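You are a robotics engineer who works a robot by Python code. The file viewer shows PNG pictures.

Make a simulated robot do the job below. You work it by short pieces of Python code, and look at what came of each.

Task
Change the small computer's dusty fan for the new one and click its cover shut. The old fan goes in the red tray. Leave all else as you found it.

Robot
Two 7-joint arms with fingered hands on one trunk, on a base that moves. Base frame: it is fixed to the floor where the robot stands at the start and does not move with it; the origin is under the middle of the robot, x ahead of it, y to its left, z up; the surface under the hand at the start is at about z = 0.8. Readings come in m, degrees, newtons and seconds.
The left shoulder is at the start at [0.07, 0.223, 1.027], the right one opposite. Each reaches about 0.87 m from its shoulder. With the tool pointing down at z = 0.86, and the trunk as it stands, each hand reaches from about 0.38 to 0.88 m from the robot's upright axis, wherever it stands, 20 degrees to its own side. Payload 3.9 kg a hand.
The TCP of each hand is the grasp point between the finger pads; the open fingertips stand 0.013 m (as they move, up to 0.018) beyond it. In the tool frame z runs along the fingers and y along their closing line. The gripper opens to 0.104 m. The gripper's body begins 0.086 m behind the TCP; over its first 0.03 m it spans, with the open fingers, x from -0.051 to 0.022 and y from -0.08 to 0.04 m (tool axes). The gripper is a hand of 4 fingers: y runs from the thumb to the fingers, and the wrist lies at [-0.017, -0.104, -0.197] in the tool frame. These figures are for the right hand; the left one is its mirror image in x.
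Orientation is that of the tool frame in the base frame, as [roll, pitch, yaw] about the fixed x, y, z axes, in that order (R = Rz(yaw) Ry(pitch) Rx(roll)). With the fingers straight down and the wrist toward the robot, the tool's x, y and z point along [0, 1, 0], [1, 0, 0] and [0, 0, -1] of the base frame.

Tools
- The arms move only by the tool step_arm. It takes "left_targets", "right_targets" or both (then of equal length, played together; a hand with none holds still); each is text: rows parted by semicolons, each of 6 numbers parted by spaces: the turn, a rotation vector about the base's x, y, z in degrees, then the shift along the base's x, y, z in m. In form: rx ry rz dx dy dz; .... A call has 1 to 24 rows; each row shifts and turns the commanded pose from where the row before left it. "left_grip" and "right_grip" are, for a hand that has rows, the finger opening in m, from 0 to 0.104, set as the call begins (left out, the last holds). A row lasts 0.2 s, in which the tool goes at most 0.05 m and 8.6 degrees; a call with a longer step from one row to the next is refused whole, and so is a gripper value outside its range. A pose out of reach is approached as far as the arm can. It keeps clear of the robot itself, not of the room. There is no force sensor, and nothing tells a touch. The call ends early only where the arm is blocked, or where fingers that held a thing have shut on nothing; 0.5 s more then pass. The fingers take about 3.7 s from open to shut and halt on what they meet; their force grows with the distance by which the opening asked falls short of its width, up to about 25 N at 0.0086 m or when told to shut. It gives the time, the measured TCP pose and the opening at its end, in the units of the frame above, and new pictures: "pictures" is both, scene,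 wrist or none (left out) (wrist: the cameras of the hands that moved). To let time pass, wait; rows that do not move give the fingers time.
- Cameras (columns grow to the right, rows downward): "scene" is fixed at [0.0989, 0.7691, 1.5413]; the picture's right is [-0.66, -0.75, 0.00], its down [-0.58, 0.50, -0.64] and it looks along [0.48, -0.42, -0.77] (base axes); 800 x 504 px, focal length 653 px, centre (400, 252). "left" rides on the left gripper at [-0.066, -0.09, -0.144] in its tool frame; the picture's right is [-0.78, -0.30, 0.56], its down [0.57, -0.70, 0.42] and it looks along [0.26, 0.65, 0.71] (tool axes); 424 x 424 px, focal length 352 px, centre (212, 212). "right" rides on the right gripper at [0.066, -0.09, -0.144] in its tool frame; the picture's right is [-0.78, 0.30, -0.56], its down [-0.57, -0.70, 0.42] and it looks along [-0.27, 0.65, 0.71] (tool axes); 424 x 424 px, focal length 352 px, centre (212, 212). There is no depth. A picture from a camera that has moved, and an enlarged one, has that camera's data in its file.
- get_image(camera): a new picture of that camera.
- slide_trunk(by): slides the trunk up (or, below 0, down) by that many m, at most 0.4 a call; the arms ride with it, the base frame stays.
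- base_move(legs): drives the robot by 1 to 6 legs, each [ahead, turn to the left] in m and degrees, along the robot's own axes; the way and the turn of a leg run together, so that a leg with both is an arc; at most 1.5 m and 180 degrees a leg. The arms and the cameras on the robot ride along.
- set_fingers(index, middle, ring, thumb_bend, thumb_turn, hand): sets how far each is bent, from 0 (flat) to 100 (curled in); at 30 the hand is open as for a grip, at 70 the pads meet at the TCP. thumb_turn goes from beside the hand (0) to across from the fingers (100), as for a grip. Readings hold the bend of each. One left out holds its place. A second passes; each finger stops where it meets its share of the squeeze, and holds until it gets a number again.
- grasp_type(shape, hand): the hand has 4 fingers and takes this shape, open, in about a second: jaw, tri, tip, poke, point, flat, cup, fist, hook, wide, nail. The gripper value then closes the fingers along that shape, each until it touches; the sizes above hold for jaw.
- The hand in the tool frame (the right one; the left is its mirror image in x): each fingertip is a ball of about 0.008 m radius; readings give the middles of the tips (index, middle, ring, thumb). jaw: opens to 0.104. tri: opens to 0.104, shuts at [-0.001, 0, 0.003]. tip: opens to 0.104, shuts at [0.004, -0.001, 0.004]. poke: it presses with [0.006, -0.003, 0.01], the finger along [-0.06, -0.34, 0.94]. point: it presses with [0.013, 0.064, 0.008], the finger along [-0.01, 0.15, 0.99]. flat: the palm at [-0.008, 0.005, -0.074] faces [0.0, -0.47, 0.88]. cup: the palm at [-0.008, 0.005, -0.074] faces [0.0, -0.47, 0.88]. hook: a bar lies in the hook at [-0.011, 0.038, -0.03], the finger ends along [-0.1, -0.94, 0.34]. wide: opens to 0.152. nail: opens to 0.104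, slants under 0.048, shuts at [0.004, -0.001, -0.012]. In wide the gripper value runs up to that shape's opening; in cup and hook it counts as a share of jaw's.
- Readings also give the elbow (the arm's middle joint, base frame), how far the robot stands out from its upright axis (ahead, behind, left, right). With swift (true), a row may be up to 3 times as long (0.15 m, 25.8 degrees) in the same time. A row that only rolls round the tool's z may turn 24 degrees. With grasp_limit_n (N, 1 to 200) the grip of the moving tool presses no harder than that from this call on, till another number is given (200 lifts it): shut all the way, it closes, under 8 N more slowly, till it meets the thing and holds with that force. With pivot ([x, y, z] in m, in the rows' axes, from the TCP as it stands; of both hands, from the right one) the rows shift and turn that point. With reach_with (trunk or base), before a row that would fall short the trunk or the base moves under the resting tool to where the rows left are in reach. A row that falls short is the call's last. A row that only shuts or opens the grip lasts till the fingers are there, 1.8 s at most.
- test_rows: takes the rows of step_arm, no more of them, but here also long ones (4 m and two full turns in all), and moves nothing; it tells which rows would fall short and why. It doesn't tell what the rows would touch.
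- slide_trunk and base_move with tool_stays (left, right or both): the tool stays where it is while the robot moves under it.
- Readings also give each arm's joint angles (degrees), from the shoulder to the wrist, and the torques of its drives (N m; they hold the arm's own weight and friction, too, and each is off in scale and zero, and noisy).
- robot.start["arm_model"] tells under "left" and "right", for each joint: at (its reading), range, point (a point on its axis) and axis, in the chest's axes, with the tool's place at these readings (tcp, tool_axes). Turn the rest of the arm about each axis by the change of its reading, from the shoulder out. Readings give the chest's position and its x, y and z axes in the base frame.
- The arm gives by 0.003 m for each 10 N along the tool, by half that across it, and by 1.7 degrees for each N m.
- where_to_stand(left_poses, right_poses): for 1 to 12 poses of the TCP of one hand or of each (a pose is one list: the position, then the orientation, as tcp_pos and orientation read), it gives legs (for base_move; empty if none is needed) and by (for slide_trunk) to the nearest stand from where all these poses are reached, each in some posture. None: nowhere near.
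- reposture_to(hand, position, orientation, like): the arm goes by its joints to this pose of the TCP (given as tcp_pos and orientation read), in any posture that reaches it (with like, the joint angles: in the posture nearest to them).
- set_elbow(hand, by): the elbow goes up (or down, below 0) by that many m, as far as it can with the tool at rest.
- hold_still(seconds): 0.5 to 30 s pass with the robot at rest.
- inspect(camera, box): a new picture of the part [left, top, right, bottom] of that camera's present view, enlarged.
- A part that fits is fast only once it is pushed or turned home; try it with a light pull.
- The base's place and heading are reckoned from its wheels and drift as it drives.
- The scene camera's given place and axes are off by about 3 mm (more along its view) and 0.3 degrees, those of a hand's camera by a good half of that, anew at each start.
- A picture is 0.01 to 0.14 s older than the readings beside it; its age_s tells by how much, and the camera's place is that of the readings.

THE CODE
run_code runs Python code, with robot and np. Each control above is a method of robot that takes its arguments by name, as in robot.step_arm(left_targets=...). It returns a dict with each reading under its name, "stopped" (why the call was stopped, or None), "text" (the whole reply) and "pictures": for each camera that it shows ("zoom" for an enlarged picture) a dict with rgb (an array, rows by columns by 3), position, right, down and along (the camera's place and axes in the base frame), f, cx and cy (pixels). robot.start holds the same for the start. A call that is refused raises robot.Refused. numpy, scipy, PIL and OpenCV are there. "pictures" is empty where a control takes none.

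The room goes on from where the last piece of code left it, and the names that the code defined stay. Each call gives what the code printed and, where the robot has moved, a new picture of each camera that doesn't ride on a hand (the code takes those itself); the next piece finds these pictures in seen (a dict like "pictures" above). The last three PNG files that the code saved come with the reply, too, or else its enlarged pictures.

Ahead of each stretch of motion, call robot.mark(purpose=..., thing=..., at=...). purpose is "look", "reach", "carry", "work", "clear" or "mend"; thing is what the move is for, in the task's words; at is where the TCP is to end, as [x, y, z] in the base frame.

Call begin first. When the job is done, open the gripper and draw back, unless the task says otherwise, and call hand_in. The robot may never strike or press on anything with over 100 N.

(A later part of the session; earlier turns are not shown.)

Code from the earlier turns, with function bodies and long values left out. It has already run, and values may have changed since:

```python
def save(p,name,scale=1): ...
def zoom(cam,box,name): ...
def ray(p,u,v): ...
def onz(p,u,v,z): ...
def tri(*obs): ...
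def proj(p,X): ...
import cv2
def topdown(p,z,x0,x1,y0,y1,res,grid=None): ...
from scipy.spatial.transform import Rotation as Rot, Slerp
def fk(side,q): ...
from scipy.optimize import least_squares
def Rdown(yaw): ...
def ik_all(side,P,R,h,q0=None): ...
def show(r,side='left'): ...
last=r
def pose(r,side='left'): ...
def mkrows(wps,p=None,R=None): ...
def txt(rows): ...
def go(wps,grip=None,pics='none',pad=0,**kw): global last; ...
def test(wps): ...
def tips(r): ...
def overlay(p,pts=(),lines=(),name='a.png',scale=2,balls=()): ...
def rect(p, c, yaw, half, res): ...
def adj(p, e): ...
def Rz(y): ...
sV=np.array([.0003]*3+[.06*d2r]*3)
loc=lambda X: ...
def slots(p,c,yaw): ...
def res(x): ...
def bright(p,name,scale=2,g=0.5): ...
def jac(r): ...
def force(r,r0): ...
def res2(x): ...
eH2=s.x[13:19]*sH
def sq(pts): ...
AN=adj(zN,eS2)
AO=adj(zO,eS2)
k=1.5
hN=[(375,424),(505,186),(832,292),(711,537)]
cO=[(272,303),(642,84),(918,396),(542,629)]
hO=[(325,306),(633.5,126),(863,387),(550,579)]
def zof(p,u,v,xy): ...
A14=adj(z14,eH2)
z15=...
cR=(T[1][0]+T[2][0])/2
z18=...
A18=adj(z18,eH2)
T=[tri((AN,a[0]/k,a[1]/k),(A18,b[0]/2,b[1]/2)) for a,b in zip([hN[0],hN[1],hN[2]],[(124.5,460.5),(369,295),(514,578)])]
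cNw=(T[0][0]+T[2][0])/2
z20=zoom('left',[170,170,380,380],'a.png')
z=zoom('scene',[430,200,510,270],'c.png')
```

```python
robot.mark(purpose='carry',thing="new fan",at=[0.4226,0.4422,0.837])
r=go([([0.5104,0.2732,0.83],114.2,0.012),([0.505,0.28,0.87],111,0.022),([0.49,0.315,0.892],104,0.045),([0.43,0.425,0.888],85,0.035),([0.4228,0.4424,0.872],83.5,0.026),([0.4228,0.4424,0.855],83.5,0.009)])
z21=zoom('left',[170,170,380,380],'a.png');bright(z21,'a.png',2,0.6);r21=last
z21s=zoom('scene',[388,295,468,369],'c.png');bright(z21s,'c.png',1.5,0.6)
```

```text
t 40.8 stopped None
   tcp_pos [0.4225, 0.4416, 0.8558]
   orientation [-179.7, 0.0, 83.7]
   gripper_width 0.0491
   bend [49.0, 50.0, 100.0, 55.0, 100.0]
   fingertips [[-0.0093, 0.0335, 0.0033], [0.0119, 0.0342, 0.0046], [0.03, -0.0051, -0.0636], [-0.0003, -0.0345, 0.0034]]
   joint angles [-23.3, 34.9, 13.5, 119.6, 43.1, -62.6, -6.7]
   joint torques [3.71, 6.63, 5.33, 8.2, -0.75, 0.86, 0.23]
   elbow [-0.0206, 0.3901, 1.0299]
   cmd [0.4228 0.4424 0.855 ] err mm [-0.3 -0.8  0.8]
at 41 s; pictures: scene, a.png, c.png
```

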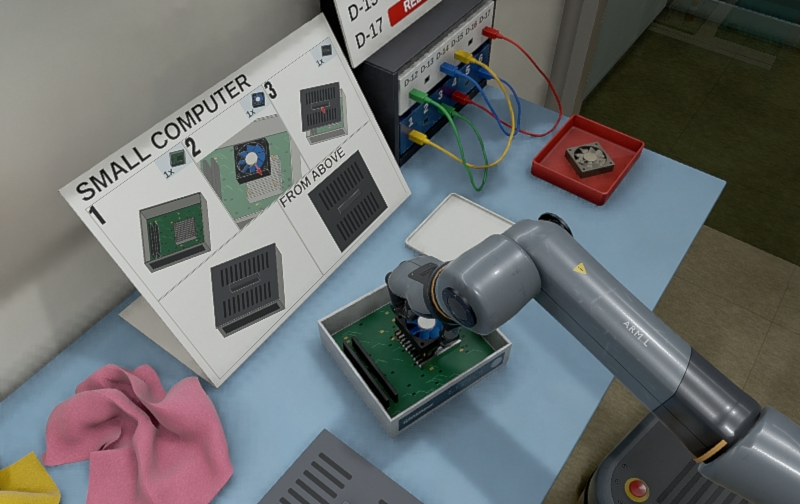

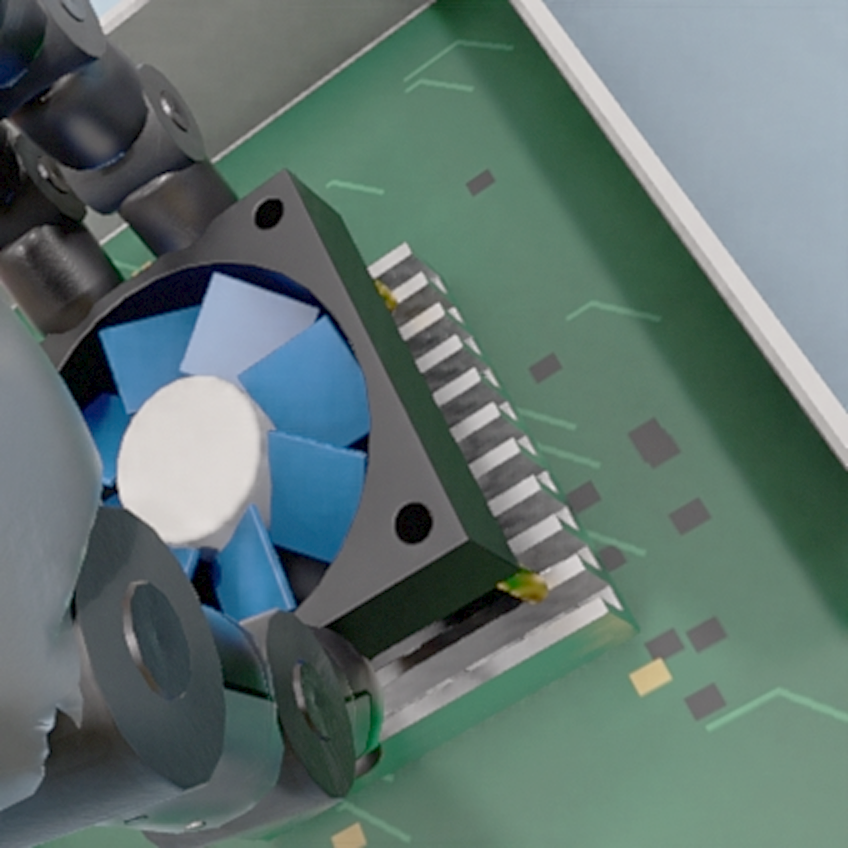

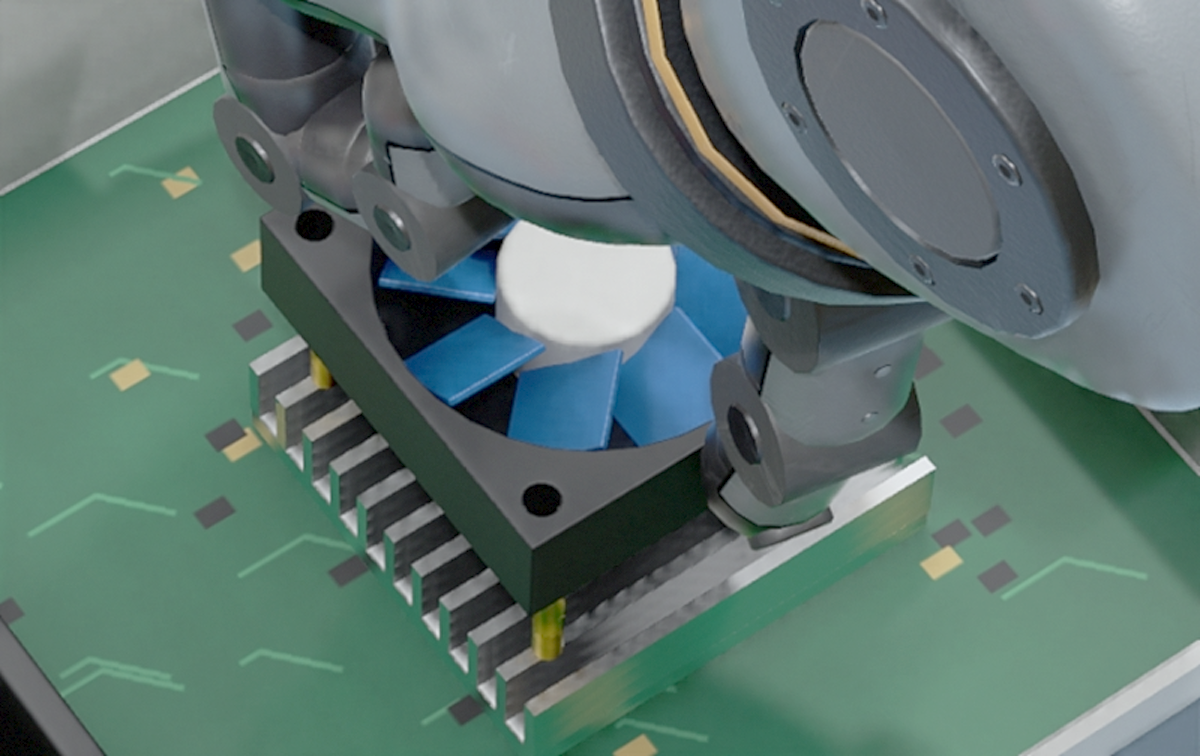

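```python
chS=[(941,563),(951,533),(991,520),(997,576),(961,421),(667,94),(914,356)]
ch21=[(650,677),(665,644),(706,633),(705,702),(690,516),(480,182),(654,442)]
ch15=[(592,632),(607,597),(651,585),(650,657),(635,461),(423,119),(599,384)]
ch14=[(686,691),(699,660),(738,650),(738,714),(720,540),(517,222),(686,471)]
CH=np.array([tri((AO,a[0]/k,a[1]/k),(A14,b[0]/2,b[1]/2),(adj(z15,eH2),c[0]/2,c[1]/2))[0] for a,b,c in zip(chS,ch14,ch15)]);print(CH)
zb=CH[:,2].mean();CH=np.array([onz(AO,u/k,v/k,zb) for u,v in chS])
def lock(p,uv):
    f=lambda e:np.r_[(proj(adj(p,eH2+e*sV*2),CH)-np.array(uv)/2).ravel()/.4,e]
    s=least_squares(f,np.zeros(6));print('lock',round(s.cost,1),s.x);return adj(p,eH2+s.x*sV*2)
hp=.02425;hw=.0291;H=.0152
M={'hFL':(hp,hp,0),'hFR':(hp,-hp,0),'hNR':(-hp,-hp,0),'hNL':(-hp,hp,0),'tFL':(hw,hw,0),'tFR':(hw,-hw,0),'tNR':(-hw,-hw,0),'tNL':(-hw,hw,0),'bFL':(hw,hw,-H),'bFR':(hw,-hw,-H),'bNR':(-hw,-hw,-H),'bNL':(-hw,hw,-H)}
def fitfan(views,x0):
    def f(x):
        R=Rot.from_euler('xyz',x[3:],degrees=True).as_matrix()
        return np.concatenate([(proj(p,x[:3]+R@M[n])-np.array(uv)/sc)/(.4 if n[0]=='h' else .8) for p,sc,d in views for n,uv in d.items()])
    s=least_squares(f,x0,x_scale='jac');print('fan',round(s.cost,1),s.x[:3]*1000,s.x[3:],np.sqrt(np.diag(np.linalg.inv(s.jac.T@s.jac))));return s.x
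B15=lock(z15,ch15);B21=lock(z21,ch21)
x0=np.r_[.421,.443,.84,0,0,-6.5]
Xold=fitfan([(AO,k,dict(zip(['hFL','hFR','hNR','hNL','tFL','tFR','tNR','tNL','bNL'],hO+cO+[(539,694)]))),(B15,2,{'hFR':(261,197.5),'hNR':(408,503.5),'tFR':(280,152),'tNR':(463,521),'bNR':(516,550)})],x0)
Xnew=fitfan([(AO,k,{'hFL':(314,225.5),'hNL':(541.5,499),'tNL':(533,549),'bNL':(530,614),'tFL':(260,221),'bFL':(261,286)}),(B21,2,{'hFR':(269,213.5),'hNR':(413.5,523),'tFR':(288,169),'tNR':(468,540),'bNR':(520,570),'bFR':(340,214)})],x0)
print('pins',sq([onz(AO,u/k,v/k,Xold[2]-.0022) for u,v in [(325,317),(633.5,136.5),(863,397.5),(550,589.5)]]))
print((Xold-Xnew)[:3]*1000,(Xold-Xnew)[3:])
```

```text
[[0.3811 0.4175 0.8074]
 [0.3834 0.4134 0.8075]
 [0.3814 0.4082 0.8075]
 [0.3749 0.4135 0.8075]
 [0.3947 0.4006 0.8075]
 [0.4582 0.3937 0.8071]
 [0.4059 0.3981 0.8073]]
lock 5.6 [ 0.2913 -0.5991  2.0914  0.0103 -0.0732 -0.0827]
lock 3.9 [ 0.1265 -0.3379  1.7426  0.134  -0.0305  0.1536]
fan 16.2 [421.4644 442.4235 837.1082] [-0.278   0.0393 -6.4873] [0.0001 0.     0.0001 0.1535 0.1263 0.0636]
fan 9.5 [422.7485 443.0774 854.4261] [ 0.2346  0.3508 -6.6539] [0.0001 0.     0.0001 0.1847 0.1332 0.075 ]
pins (array([0.4214, 0.4424, 0.8349]), np.float64(0.0485), np.float64(0.0486), np.float64(-6.43), np.float64(-6.47))
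[ -1.2841  -0.6539 -17.3179] [-0.5125 -0.3115  0.1666]
at 41 s; pictures: none, as the robot has not moved
```

```python
robot.mark(purpose='carry',thing="new fan",at=[0.4215,0.4415,0.838])
r=go([([0.4216,0.4417,0.852],83.6,0.002)])
z22=zoom('left',[170,170,380,380],'a.png');bright(z22,'a.png',2,0.6);r22=last
z22s=zoom('scene',[388,295,468,369],'c.png');bright(z22s,'c.png',1.5,0.6)
def track(p0,p1,uv,sc,w=10,srch=30,guess=(0,0)):
    a=np.asarray(p0['rgb']).astype('float32');b=np.asarray(p1['rgb']).astype('float32')
    u,v=uv[0]/sc-.5,uv[1]/sc-.5
    t=cv2.getRectSubPix(a,(2*w+1,2*w+1),(u,v));S=cv2.getRectSubPix(b,(2*(w+srch)+1,)*2,(u+guess[0],v+guess[1]))
    m=cv2.matchTemplate(S,t,cv2.TM_CCOEFF_NORMED);m=cv2.resize(m,None,fx=8,fy=8,interpolation=cv2.INTER_CUBIC)
    _,mx,_,l=cv2.minMaxLoc(m);d=(np.array(l)+.5)/8-.5-srch+guess
    return np.array(uv)+d*sc,mx
HN={'hFR':(269,213.5),'hNR':(413.5,523),'tFR':(288,169),'tNR':(468,540)}
SN={'hFL':(314,225.5),'hNL':(541.5,499),'tNL':(533,549)}
def meas(zl,zs,g=(0,0)):
    ch=[]
    for X,uv in zip(CH,ch21):
        gs=proj(adj(zl,eH2),X)-proj(adj(z21,eH2),X);t=track(z21,zl,uv,2,11,7,gs);ch.append(t[0])
    B=lock(zl,ch)
    h={n:track(z21,zl,uv,2,12,14) for n,uv in HN.items()};s_={n:track(z21s,zs,uv,1.5,15,25,g) for n,uv in SN.items()}
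    print({n:(v[0].round(1),round(v[1],2)) for n,v in {**h,**s_}.items()})
    X=fitfan([(AO,k,{n:v[0] for n,v in s_.items() if v[1]>.7}),(B,2,{n:v[0] for n,v in h.items() if v[1]>.7})],x0)
    print('to go',((Xold-X)[:3]*1000).round(2),(Xold-X)[3:].round(2));return X
X=meas(z22,z22s)
```

```text
t 41.6 stopped None
   tcp_pos [0.4202, 0.4409, 0.853]
   orientation [-179.7, 0.0, 83.7]
   gripper_width 0.0491
   bend [49.0, 50.0, 100.0, 55.0, 100.0]
   fingertips [[-0.0093, 0.0335, 0.0033], [0.0119, 0.0342, 0.0046], [0.03, -0.0051, -0.0636], [-0.0003, -0.0345, 0.0034]]
   joint angles [-23.6, 34.7, 13.4, 119.5, 42.9, -62.3, -6.9]
   joint torques [3.92, 7.36, 5.35, 7.46, -0.57, 0.81, 0.16]
   elbow [-0.0214, 0.3887, 1.0271]
   cmd [0.4216 0.4417 0.852 ] err mm [-1.4 -0.8  1. ]
lock 2.6 [ 0.4043 -0.0031  1.1342 -0.355   0.0448 -0.1958]
{'hFR': (array([268.9, 213.6]), 1.0), 'hNR': (array([413.6, 522.9]), 1.0), 'tFR': (array([285.1, 166.1]), 0.96), 'tNR': (array([467.9, 540.1]), 1.0), 'hFL': (array([326.7, 241.7]), 0.99), 'hNL': (array([554.2, 515. ]), 1.0), 'tNL': (array([545.8, 565. ]), 1.0)}
fan 3.1 [421.0714 442.4821 852.2296] [ 0.3083  0.1436 -6.6054] [0.0001 0.0001 0.0001 0.2455 0.1673 0.0916]
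to go [  0.39  -0.06 -15.12] [-0.59 -0.1   0.12]
at 42 s; pictures: scene, a.png, c.png
```

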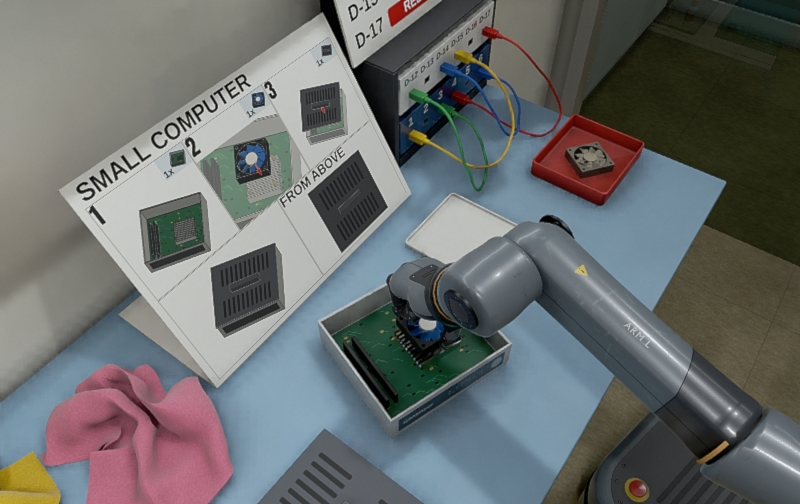

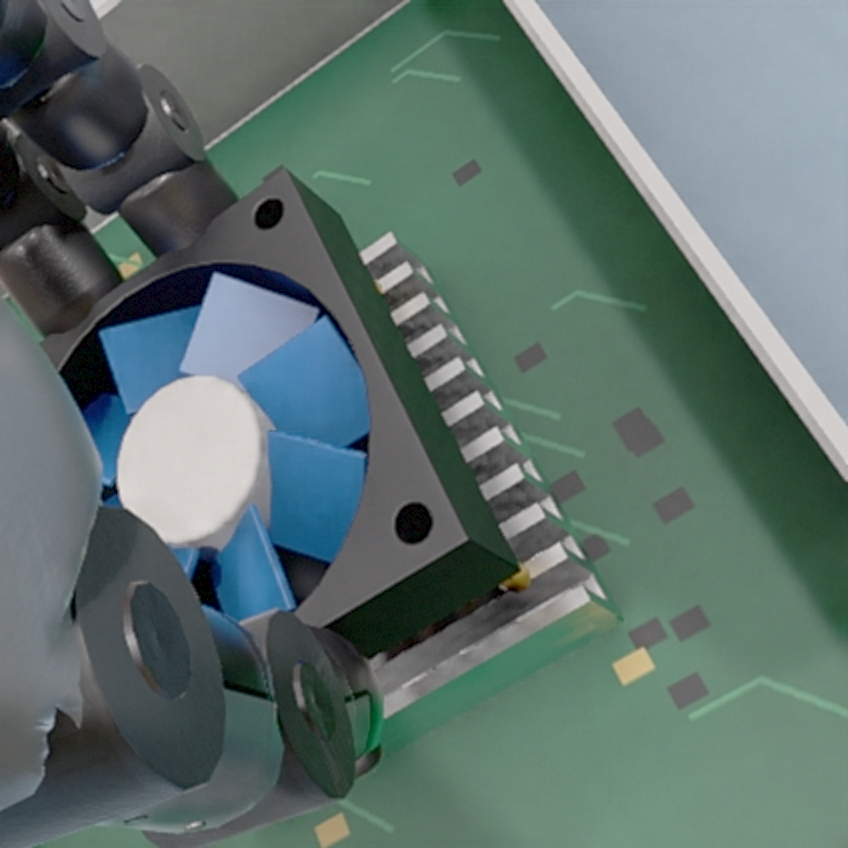

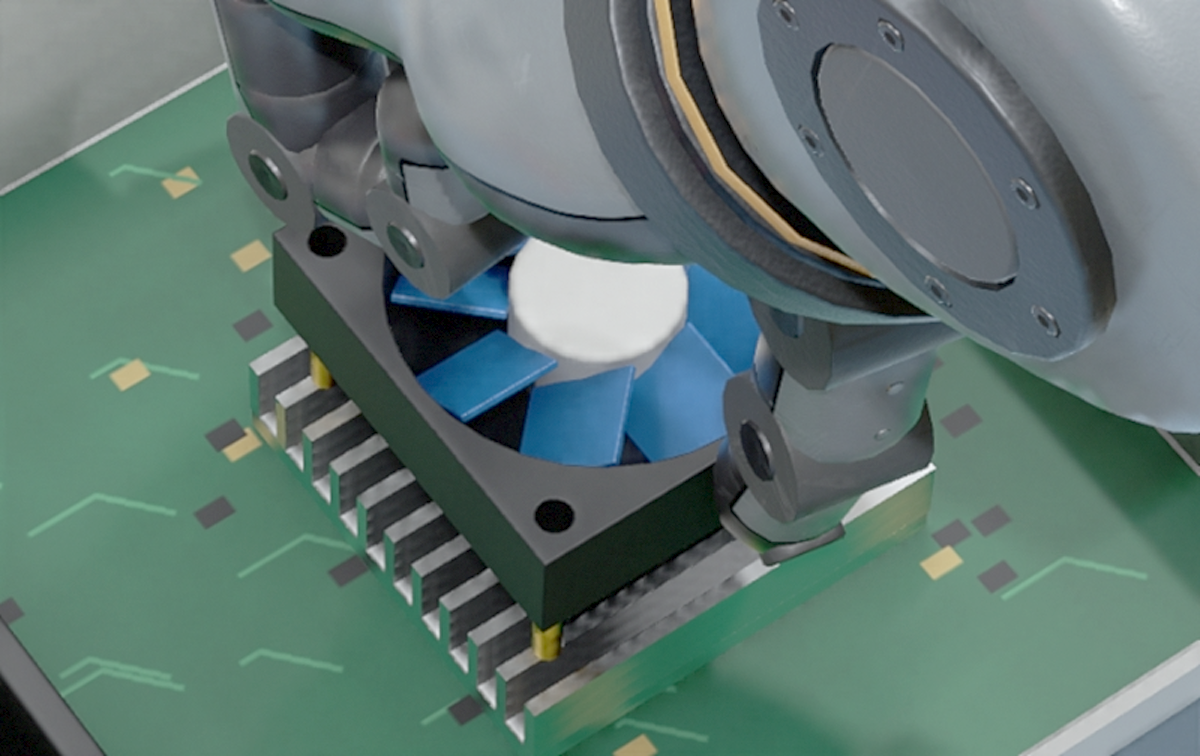

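```python
robot.mark(purpose='work',thing="new fan",at=[0.4215,0.4415,0.837])
r=go([([0.4218,0.4417,0.8365],83.6,0.0023)])
print(force(last,r22))
z23=zoom('left',[170,170,380,380],'a.png');bright(z23,'a.png',2,0.6);r23=last
z23s=zoom('scene',[388,295,468,369],'c.png');bright(z23s,'c.png',1.5,0.6)
X=meas(z23,z23s,(6,40))
```

```text
t 43.2 stopped None
   tcp_pos [0.4207, 0.4416, 0.8383]
   orientation [-179.7, -0.1, 83.7]
   gripper_width 0.0491
   bend [49.0, 50.0, 100.0, 55.0, 100.0]
   fingertips [[-0.0093, 0.0335, 0.0033], [0.0115, 0.034, 0.004], [0.03, -0.0051, -0.0636], [-0.0003, -0.0345, 0.0034]]
   joint angles [-23.4, 34.0, 12.1, 117.6, 42.1, -60.3, -7.8]
   joint torques [2.8, 6.42, 5.06, 7.89, -0.63, 0.62, 0.13]
   elbow [-0.02, 0.3871, 1.0224]
   cmd [0.4218 0.4417 0.8365] err mm [-1.1 -0.1  1.8]
(array([1.2, 0.1, 0. ]), array([-0.57, -0.88, -0.19,  0.63, -0.07,  0.04, -0.02]))
lock 6.9 [ 2.0053 -0.329   1.5245  0.0193  1.518   0.2803]
{'hFR': (array([268.4, 212.9]), 0.97), 'hNR': (array([414.4, 522.1]), 0.88), 'tFR': (array([287.4, 168.6]), 0.93), 'tNR': (array([468.9, 539.4]), 1.0), 'hFL': (array([324. , 307.2]), 0.7), 'hNL': (array([549.7, 577.8]), 1.0), 'tNL': (array([541.5, 627.5]), 1.0)}
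fan 4.7 [421.617  442.4114 837.1353] [-0.3071  0.305  -6.4625] [0.0001 0.0001 0.0001 0.2482 0.1691 0.0923]
to go [-0.15  0.01 -0.03] [ 0.03 -0.27 -0.02]
at 43 s; pictures: scene, a.png, c.png
```

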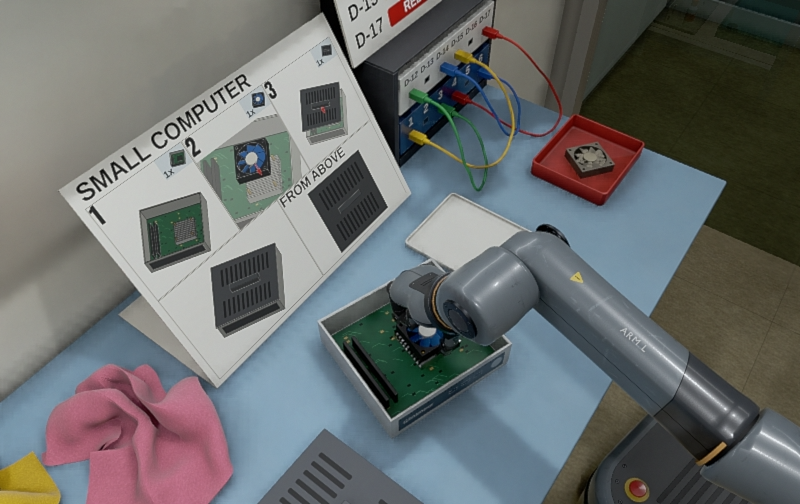

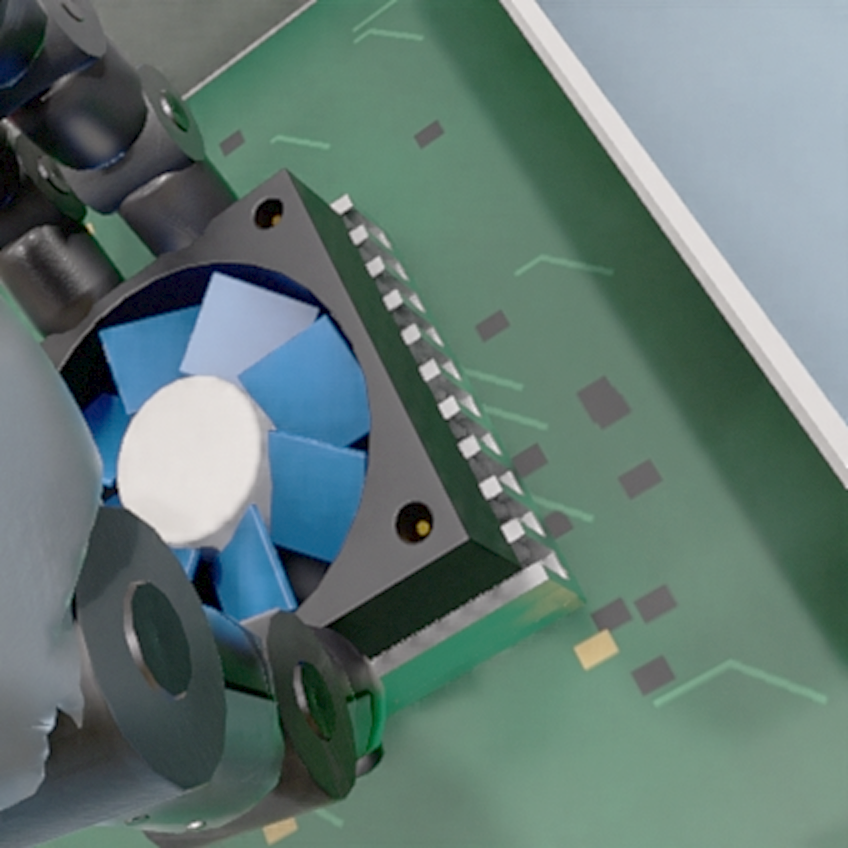

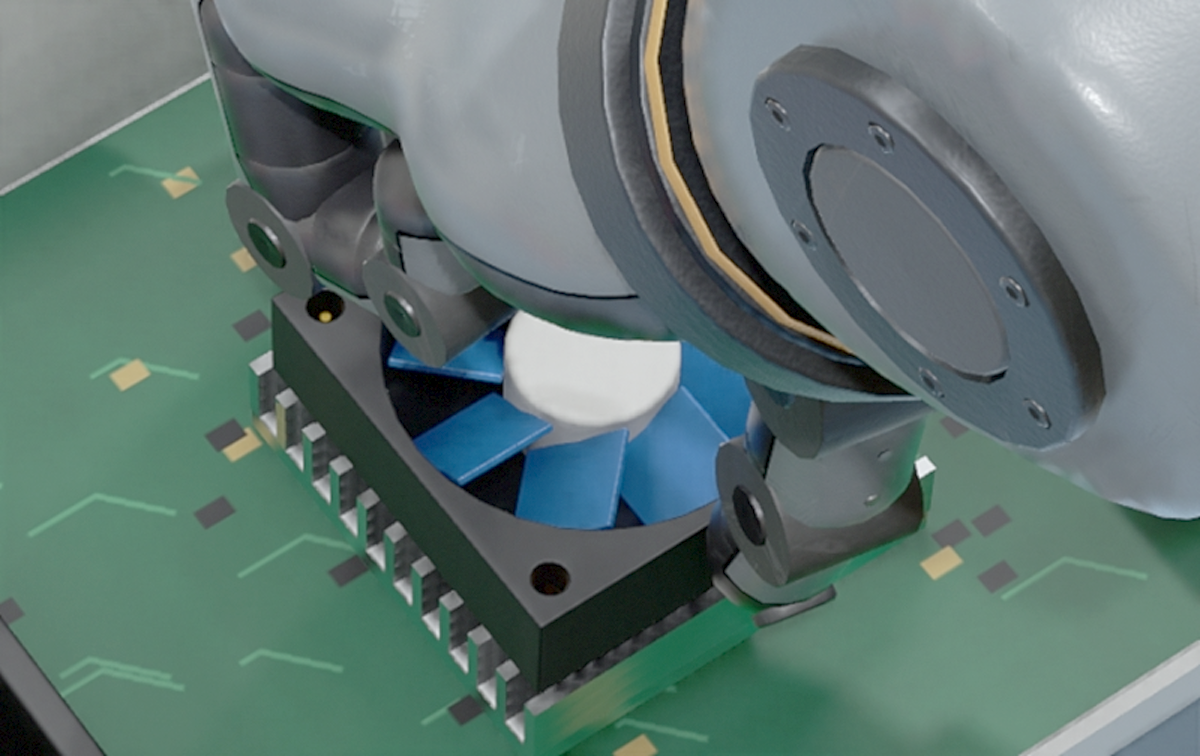

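```python
robot.mark(purpose='work',thing="new fan",at=[0.4215,0.4415,0.836])
r=go([([0.4218,0.4417,0.829],83.6,0.0025)],pad=1)
print(force(last,r22))
z24=zoom('left',[170,170,380,380],'a.png');bright(z24,'a.png',2,0.6);r24=last
z24s=zoom('scene',[388,295,468,369],'c.png');bright(z24s,'c.png',1.5,0.6)
X=meas(z24,z24s,(6,50))
```

```text
t 44.1 stopped None
   tcp_pos [0.422, 0.441, 0.8377]
   orientation [179.9, -0.2, 83.6]
   gripper_width 0.049
   bend [50.0, 50.0, 100.0, 56.0, 100.0]
   fingertips [[-0.0093, 0.0335, 0.0033], [0.0115, 0.034, 0.004], [0.03, -0.0051, -0.0636], [0.0, -0.0353, 0.0027]]
   joint angles [-23.3, 33.9, 11.9, 117.1, 41.9, -59.8, -8.0]
   joint torques [0.46, 4.93, 1.53, 3.64, -0.13, -0.25, 0.1]
   elbow [-0.0171, 0.3857, 1.0214]
   cmd [0.4218 0.4417 0.829 ] err mm [ 0.2 -0.7  8.7]
(array([-1. ,  0.5, 12.2]), array([ 0.13, -0.41, -0.3 ,  0.23, -0.06, -0.01,  0.04]))
lock 8.6 [ 0.1034  0.0251  2.1819 -0.2562  0.0638  0.3486]
{'hFR': (array([266.1, 213.1]), 0.96), 'hNR': (array([410.9, 523.9]), 0.99), 'tFR': (array([284.9, 168.4]), 0.92), 'tNR': (array([465.4, 541.1]), 1.0), 'hFL': (array([325. , 308.7]), 0.7), 'hNL': (array([550. , 579.7]), 1.0), 'tNL': (array([542.3, 629.2]), 1.0)}
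fan 4.0 [421.4283 442.4595 836.8629] [ 0.0631  0.1188 -6.4688] [0.0001 0.0001 0.0001 0.2466 0.1682 0.092 ]
to go [ 0.04 -0.04  0.25] [-0.34 -0.08 -0.02]
at 44 s; pictures: scene, a.png, c.png
```

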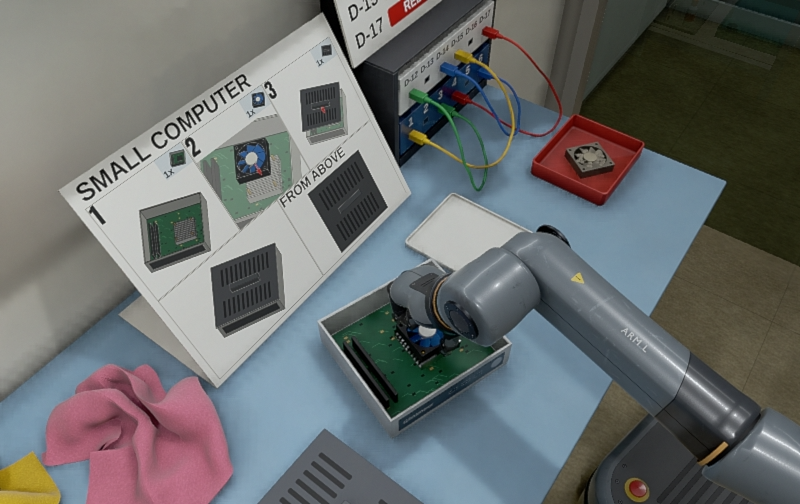

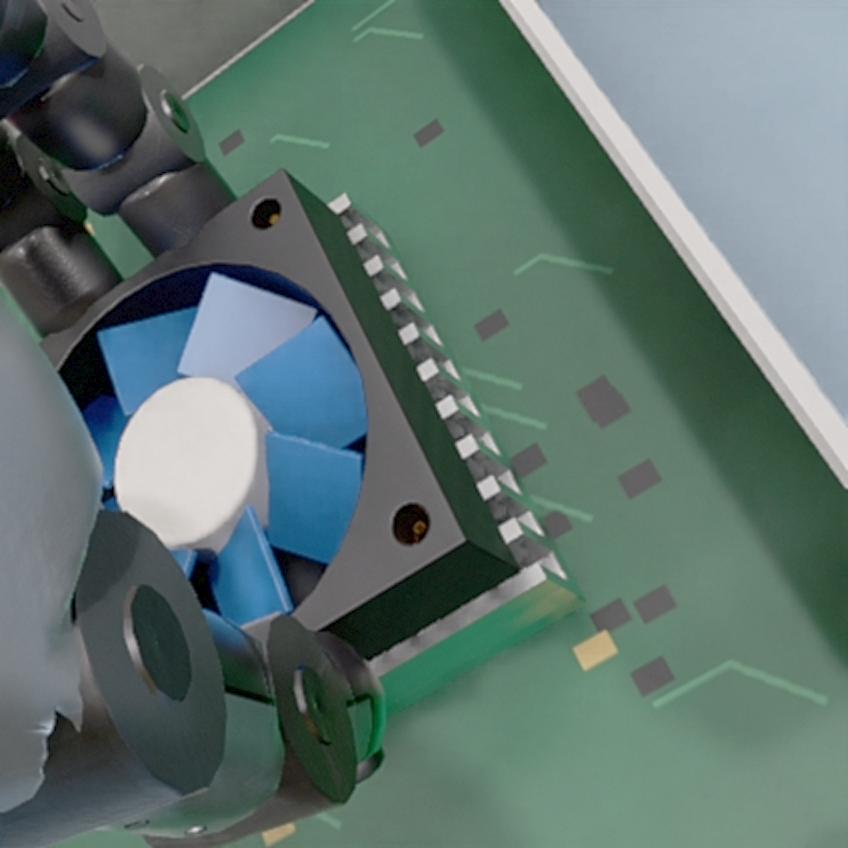

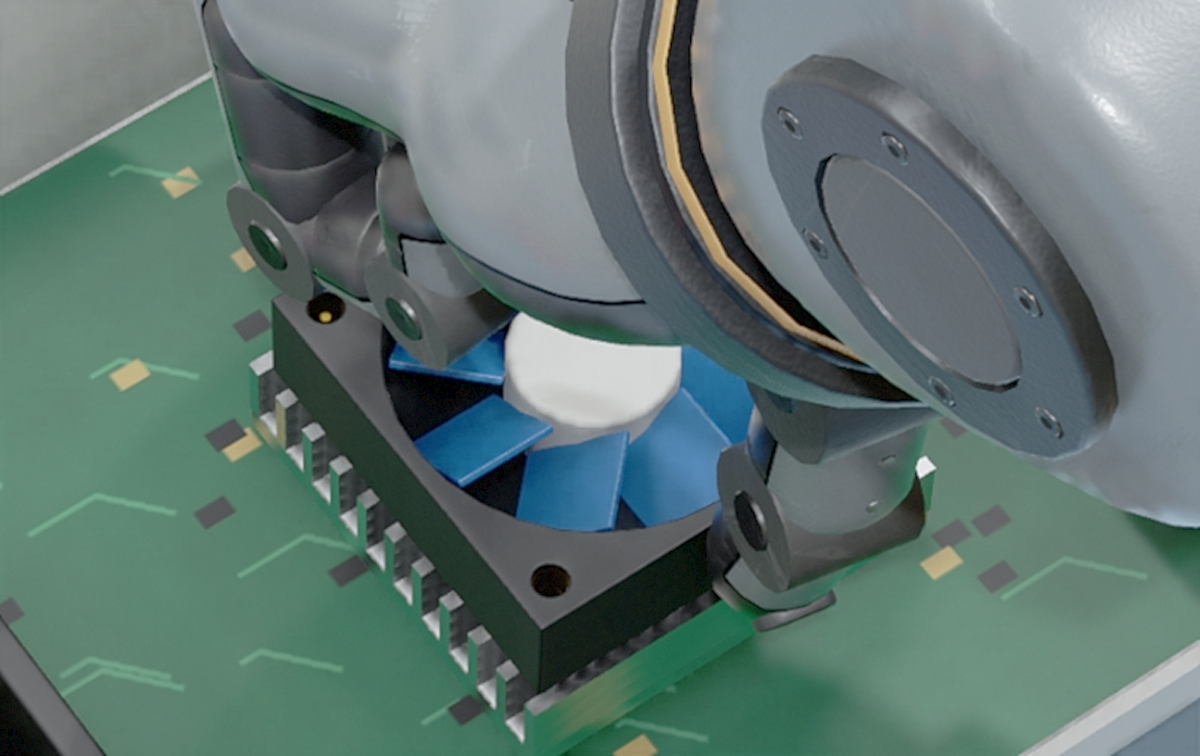

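```python
r=go([([0.4218,0.4417,0.837],83.6,0.004),([0.4218,0.4417,0.8393],83.6,0.0012)])
print(force(last,r22))
z25=zoom('left',[170,170,380,380],'a.png');bright(z25,'a.png',2,0.6);r25=last
z25s=zoom('scene',[388,295,468,369],'c.png');bright(z25s,'c.png',1.5,0.6)
X=meas(z25,z25s,(6,45))
```

```text
t 45.2 stopped None
   tcp_pos [0.4212, 0.4408, 0.8414]
   orientation [-179.8, 0.0, 83.7]
   gripper_width 0.049
   bend [50.0, 50.0, 100.0, 56.0, 100.0]
   fingertips [[-0.0093, 0.0335, 0.0033], [0.0115, 0.034, 0.004], [0.03, -0.0051, -0.0636], [0.0, -0.0353, 0.0027]]
   joint angles [-23.4, 34.3, 12.3, 117.8, 42.4, -60.6, -7.6]
   joint torques [3.19, 7.4, 5.49, 7.99, -0.75, 0.76, 0.2]
   elbow [-0.0199, 0.3858, 1.0222]
   cmd [0.4218 0.4417 0.8393] err mm [-0.6 -0.9  2.1]
(array([ 1.1, -0.4, -1.2]), array([-0.57, -0.21, -0.3 ,  0.41, -0.05,  0.04,  0.05]))
lock 6.4 [ 0.8013  0.0956  1.2009 -0.4295  0.2318 -0.3324]
{'hFR': (array([269.4, 214.9]), 1.0), 'hNR': (array([414.9, 525.6]), 1.0), 'tFR': (array([288.9, 171.4]), 0.89), 'tNR': (array([469.4, 542.6]), 1.0), 'hFL': (array([323.3, 301.5]), 0.97), 'hNL': (array([549.1, 573. ]), 1.0), 'tNL': (array([541.2, 622.4]), 0.99)}
fan 5.3 [421.243  442.8645 839.1879] [-0.1325  0.2629 -6.5073] [0.0001 0.0001 0.0001 0.2475 0.1687 0.0921]
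to go [ 0.22 -0.44 -2.08] [-0.15 -0.22  0.02]
at 45 s; pictures: scene, a.png, c.png
```

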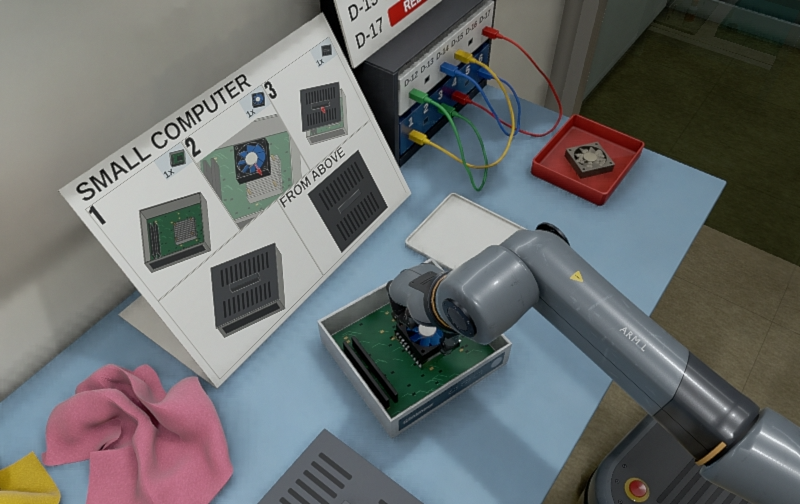

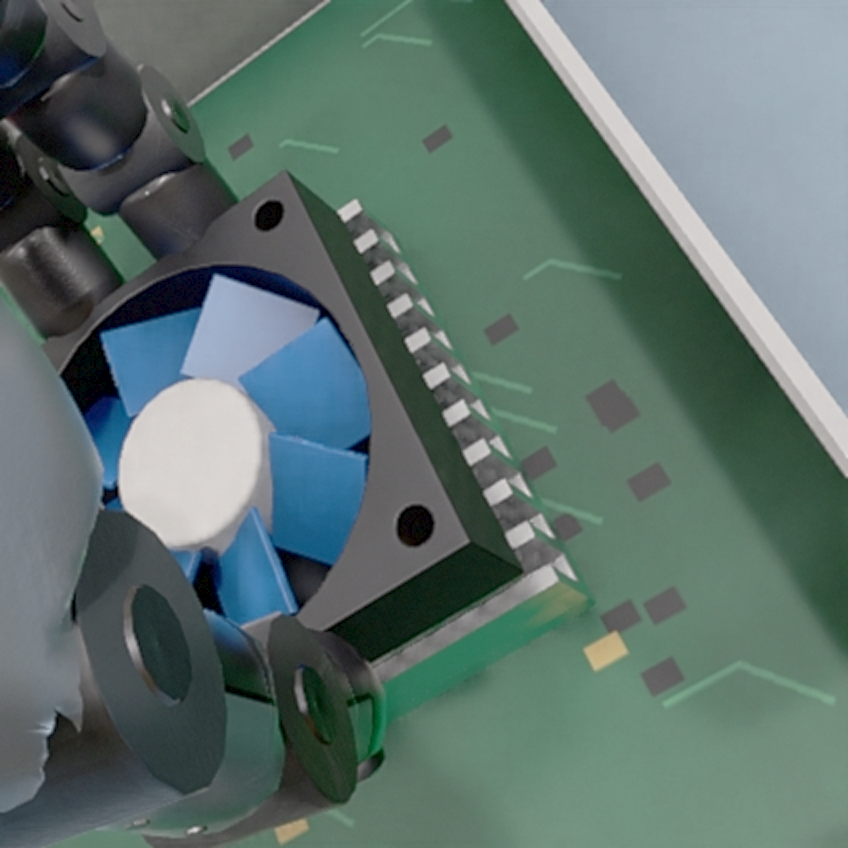

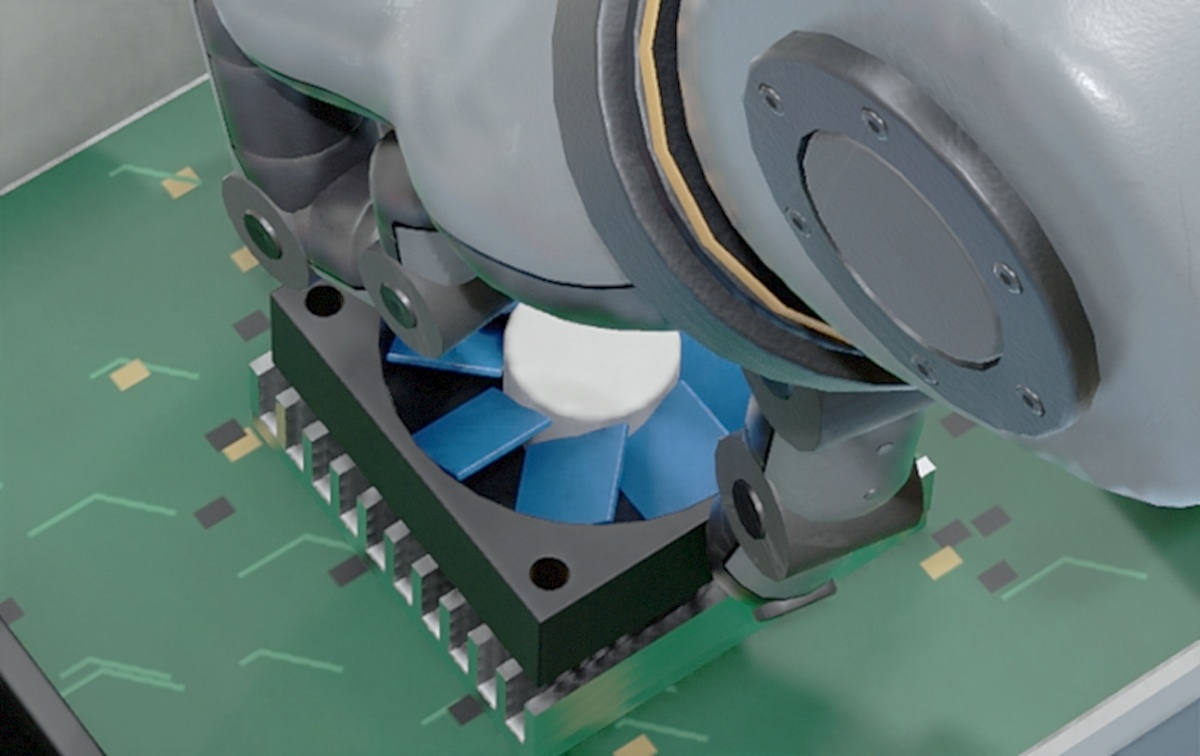

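```python
robot.mark(purpose='work',thing="new fan",at=[0.4215,0.4415,0.852])
r=go([([0.4214,0.4415,0.8515],83.6,0.0042)],grip=0.036)
z26=zoom('left',[170,170,380,380],'a.png');bright(z26,'a.png',2,0.6);r26=last
z26s=zoom('scene',[388,295,468,369],'c.png');bright(z26s,'c.png',1.5,0.6)
X=meas(z26,z26s,(6,10))
```

```text
t 46.2 stopped None
   tcp_pos [0.4227, 0.4405, 0.8529]
   orientation [-179.8, -0.1, 83.8]
   gripper_width 0.048
   bend [50.0, 50.0, 100.0, 57.0, 100.0]
   fingertips [[-0.0093, 0.0335, 0.0033], [0.0115, 0.034, 0.004], [0.03, -0.0051, -0.0636], [0.0011, -0.0342, 0.0029]]
   joint angles [-23.6, 34.9, 13.3, 119.4, 42.9, -62.1, -6.8]
   joint torques [3.48, 7.35, 5.22, 7.44, -0.57, 0.77, 0.15]
   elbow [-0.0188, 0.3902, 1.0287]
   cmd [0.4214 0.4415 0.8515] err mm [ 1.3 -1.   1.4]
lock 8.3 [ 1.7491  0.5683  2.1492 -0.8532  0.9936 -0.0224]
{'hFR': (array([269.6, 216.9]), 1.0), 'hNR': (array([409.1, 530.1]), 1.0), 'tFR': (array([284.9, 168.1]), 0.9), 'tNR': (array([463.4, 548.4]), 1.0), 'hFL': (array([322.2, 245.7]), 0.99), 'hNL': (array([545.3, 521. ]), 1.0), 'tNL': (array([536.8, 570.8]), 1.0)}
fan 5.7 [421.0787 443.3091 851.8439] [-0.3308  0.1845 -7.329 ] [0.0001 0.0001 0.0001 0.2454 0.1662 0.0914]
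to go [  0.39  -0.89 -14.74] [ 0.05 -0.15  0.84]
at 46 s; pictures: scene, a.png, c.png
```

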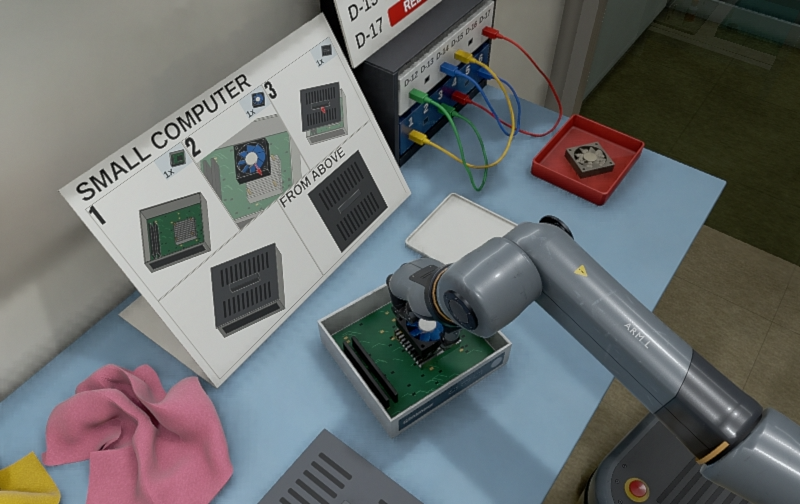

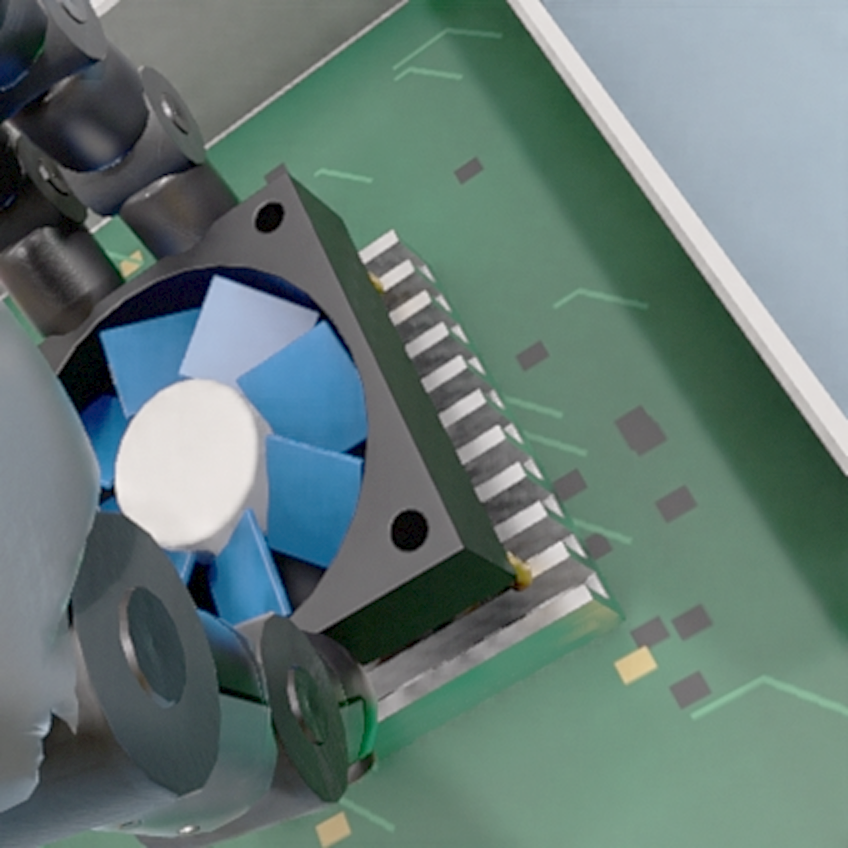

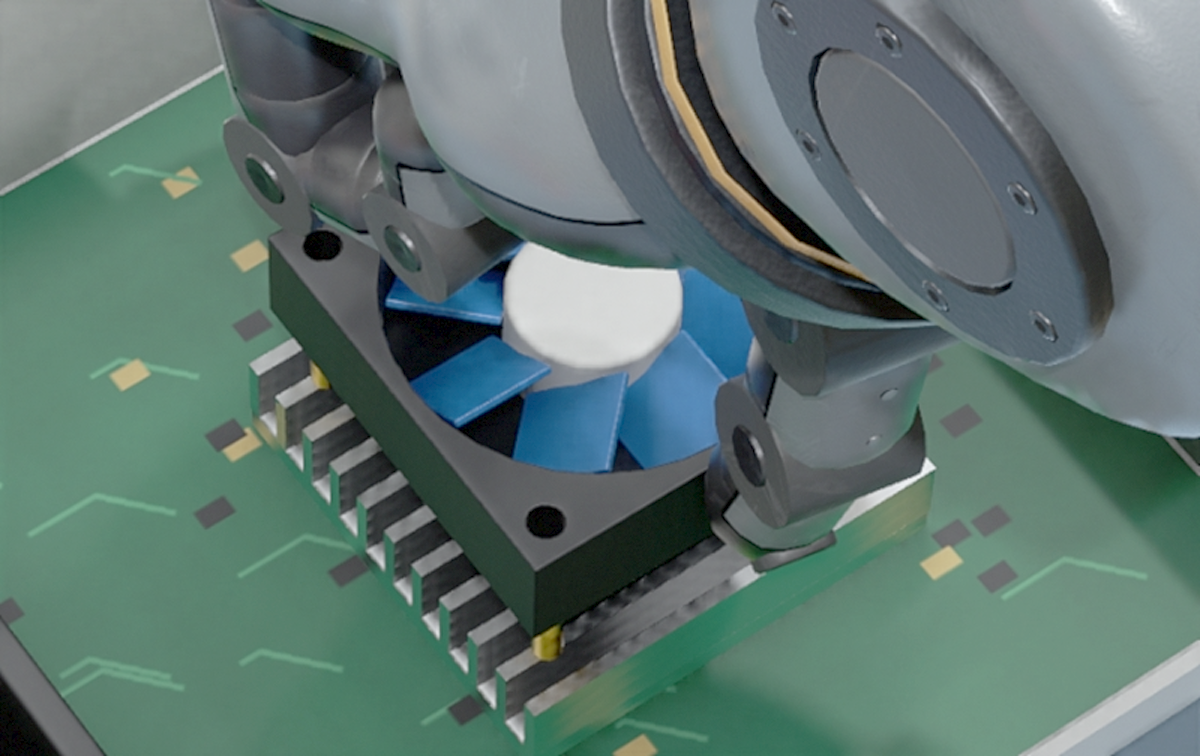

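```python
robot.mark(purpose='work',thing="new fan",at=[0.4219,0.4407,0.836])
r=go([([0.4219,0.4406,0.851],84.4,0.002),([0.4219,0.4406,0.8365],84.4,0.0025)])
print(force(last,r26))
del HN['tFR']
z27=zoom('left',[170,170,380,380],'a.png');r27=last
z27s=zoom('scene',[388,295,468,369],'c.png')
X=meas(z27,z27s,(6,45))
if abs(X[2]-Xold[2])<0.0012:
    r=go([([0.4219,0.4406,0.821],84.4,0.004)],pad=2)
    print(force(last,r26))
    z28=zoom('left',[170,170,380,380],'a.png');bright(z28,'a.png',2,0.6);r28=last
    z28s=zoom('scene',[388,295,468,369],'c.png');bright(z28s,'c.png',1.5,0.6)
    X=meas(z28,z28s,(6,50))
```

```text
t 47.8 stopped None
   tcp_pos [0.4234, 0.4403, 0.8382]
   orientation [-179.7, -0.1, 84.1]
   gripper_width 0.0483
   bend [50.0, 50.0, 100.0, 57.0, 100.0]
   fingertips [[-0.0093, 0.0335, 0.0033], [0.0115, 0.034, 0.004], [0.03, -0.0051, -0.0636], [0.0003, -0.0344, 0.0032]]
   joint angles [-23.4, 34.0, 12.0, 117.7, 41.6, -60.3, -7.1]
   joint torques [3.39, 6.09, 4.79, 7.77, -0.55, 0.73, 0.16]
   elbow [-0.0237, 0.384, 1.022]
   cmd [0.4219 0.4406 0.8365] err mm [ 1.5 -0.3  1.7]
(array([-0.1,  0.4,  0.6]), array([ 0.  , -1.09, -0.12,  0.42, -0.08, -0.  ,  0.  ]))
lock 6.6 [ 0.9989  0.5721  0.7943 -0.4712  0.7505  0.258 ]
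{'hFR': (array([269.1, 214.9]), 0.98), 'hNR': (array([415.1, 524.4]), 0.98), 'tNR': (array([470.1, 541.4]), 0.99), 'hFL': (array([325.5, 309.2]), 0.71), 'hNL': (array([554.2, 578.2]), 1.0), 'tNL': (array([546.2, 627.7]), 1.0)}
fan 1.8 [421.4966 442.2343 836.9924] [ 0.0419  0.1868 -5.8516] [0.0001 0.0001 0.0001 0.2626 0.1755 0.0962]
to go [-0.03  0.19  0.12] [-0.32 -0.15 -0.64]
t 49.1 stopped None
   tcp_pos [0.4232, 0.4403, 0.8359]
   orientation [179.6, -0.6, 84.3]
   gripper_width 0.0478
   bend [50.0, 51.0, 100.0, 57.0, 100.0]
   fingertips [[-0.0105, 0.0328, 0.004], [0.0109, 0.0332, 0.0027], [0.03, -0.0051, -0.0636], [-0.0002, -0.0348, 0.0025]]
   joint angles [-23.2, 33.6, 11.5, 116.9, 40.9, -59.2, -7.4]
   joint torques [-3.06, 2.64, -1.91, 0.59, 0.6, -1.0, 0.05]
   elbow [-0.0202, 0.3829, 1.0205]
   cmd [0.4219 0.4406 0.821 ] err mm [ 1.3 -0.3 14.9]
(array([-3.,  2., 23.]), array([-0.38, -0.66, -0.11,  0.38, -0.05,  0.03,  0.03]))
lock 7.0 [ 1.1015 -0.2795  0.3149  0.1816  0.7219 -0.0793]
{'hFR': (array([260.6, 214.4]), 0.99), 'hNR': (array([404.4, 527.9]), 0.99), 'tNR': (array([459.1, 545.1]), 1.0), 'hFL': (array([325.5, 308.8]), 0.69), 'hNL': (array([553.8, 578. ]), 1.0), 'tNL': (array([545.8, 627.8]), 1.0)}
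fan 1.2 [421.4457 442.1826 837.1024] [ 0.1957 -0.1057 -6.0426] [0.0001 0.0001 0.0002 0.3504 0.2664 0.1378]
to go [0.02 0.24 0.01] [-0.47  0.15 -0.44]
at 49 s; pictures: scene, a.png, c.png
```

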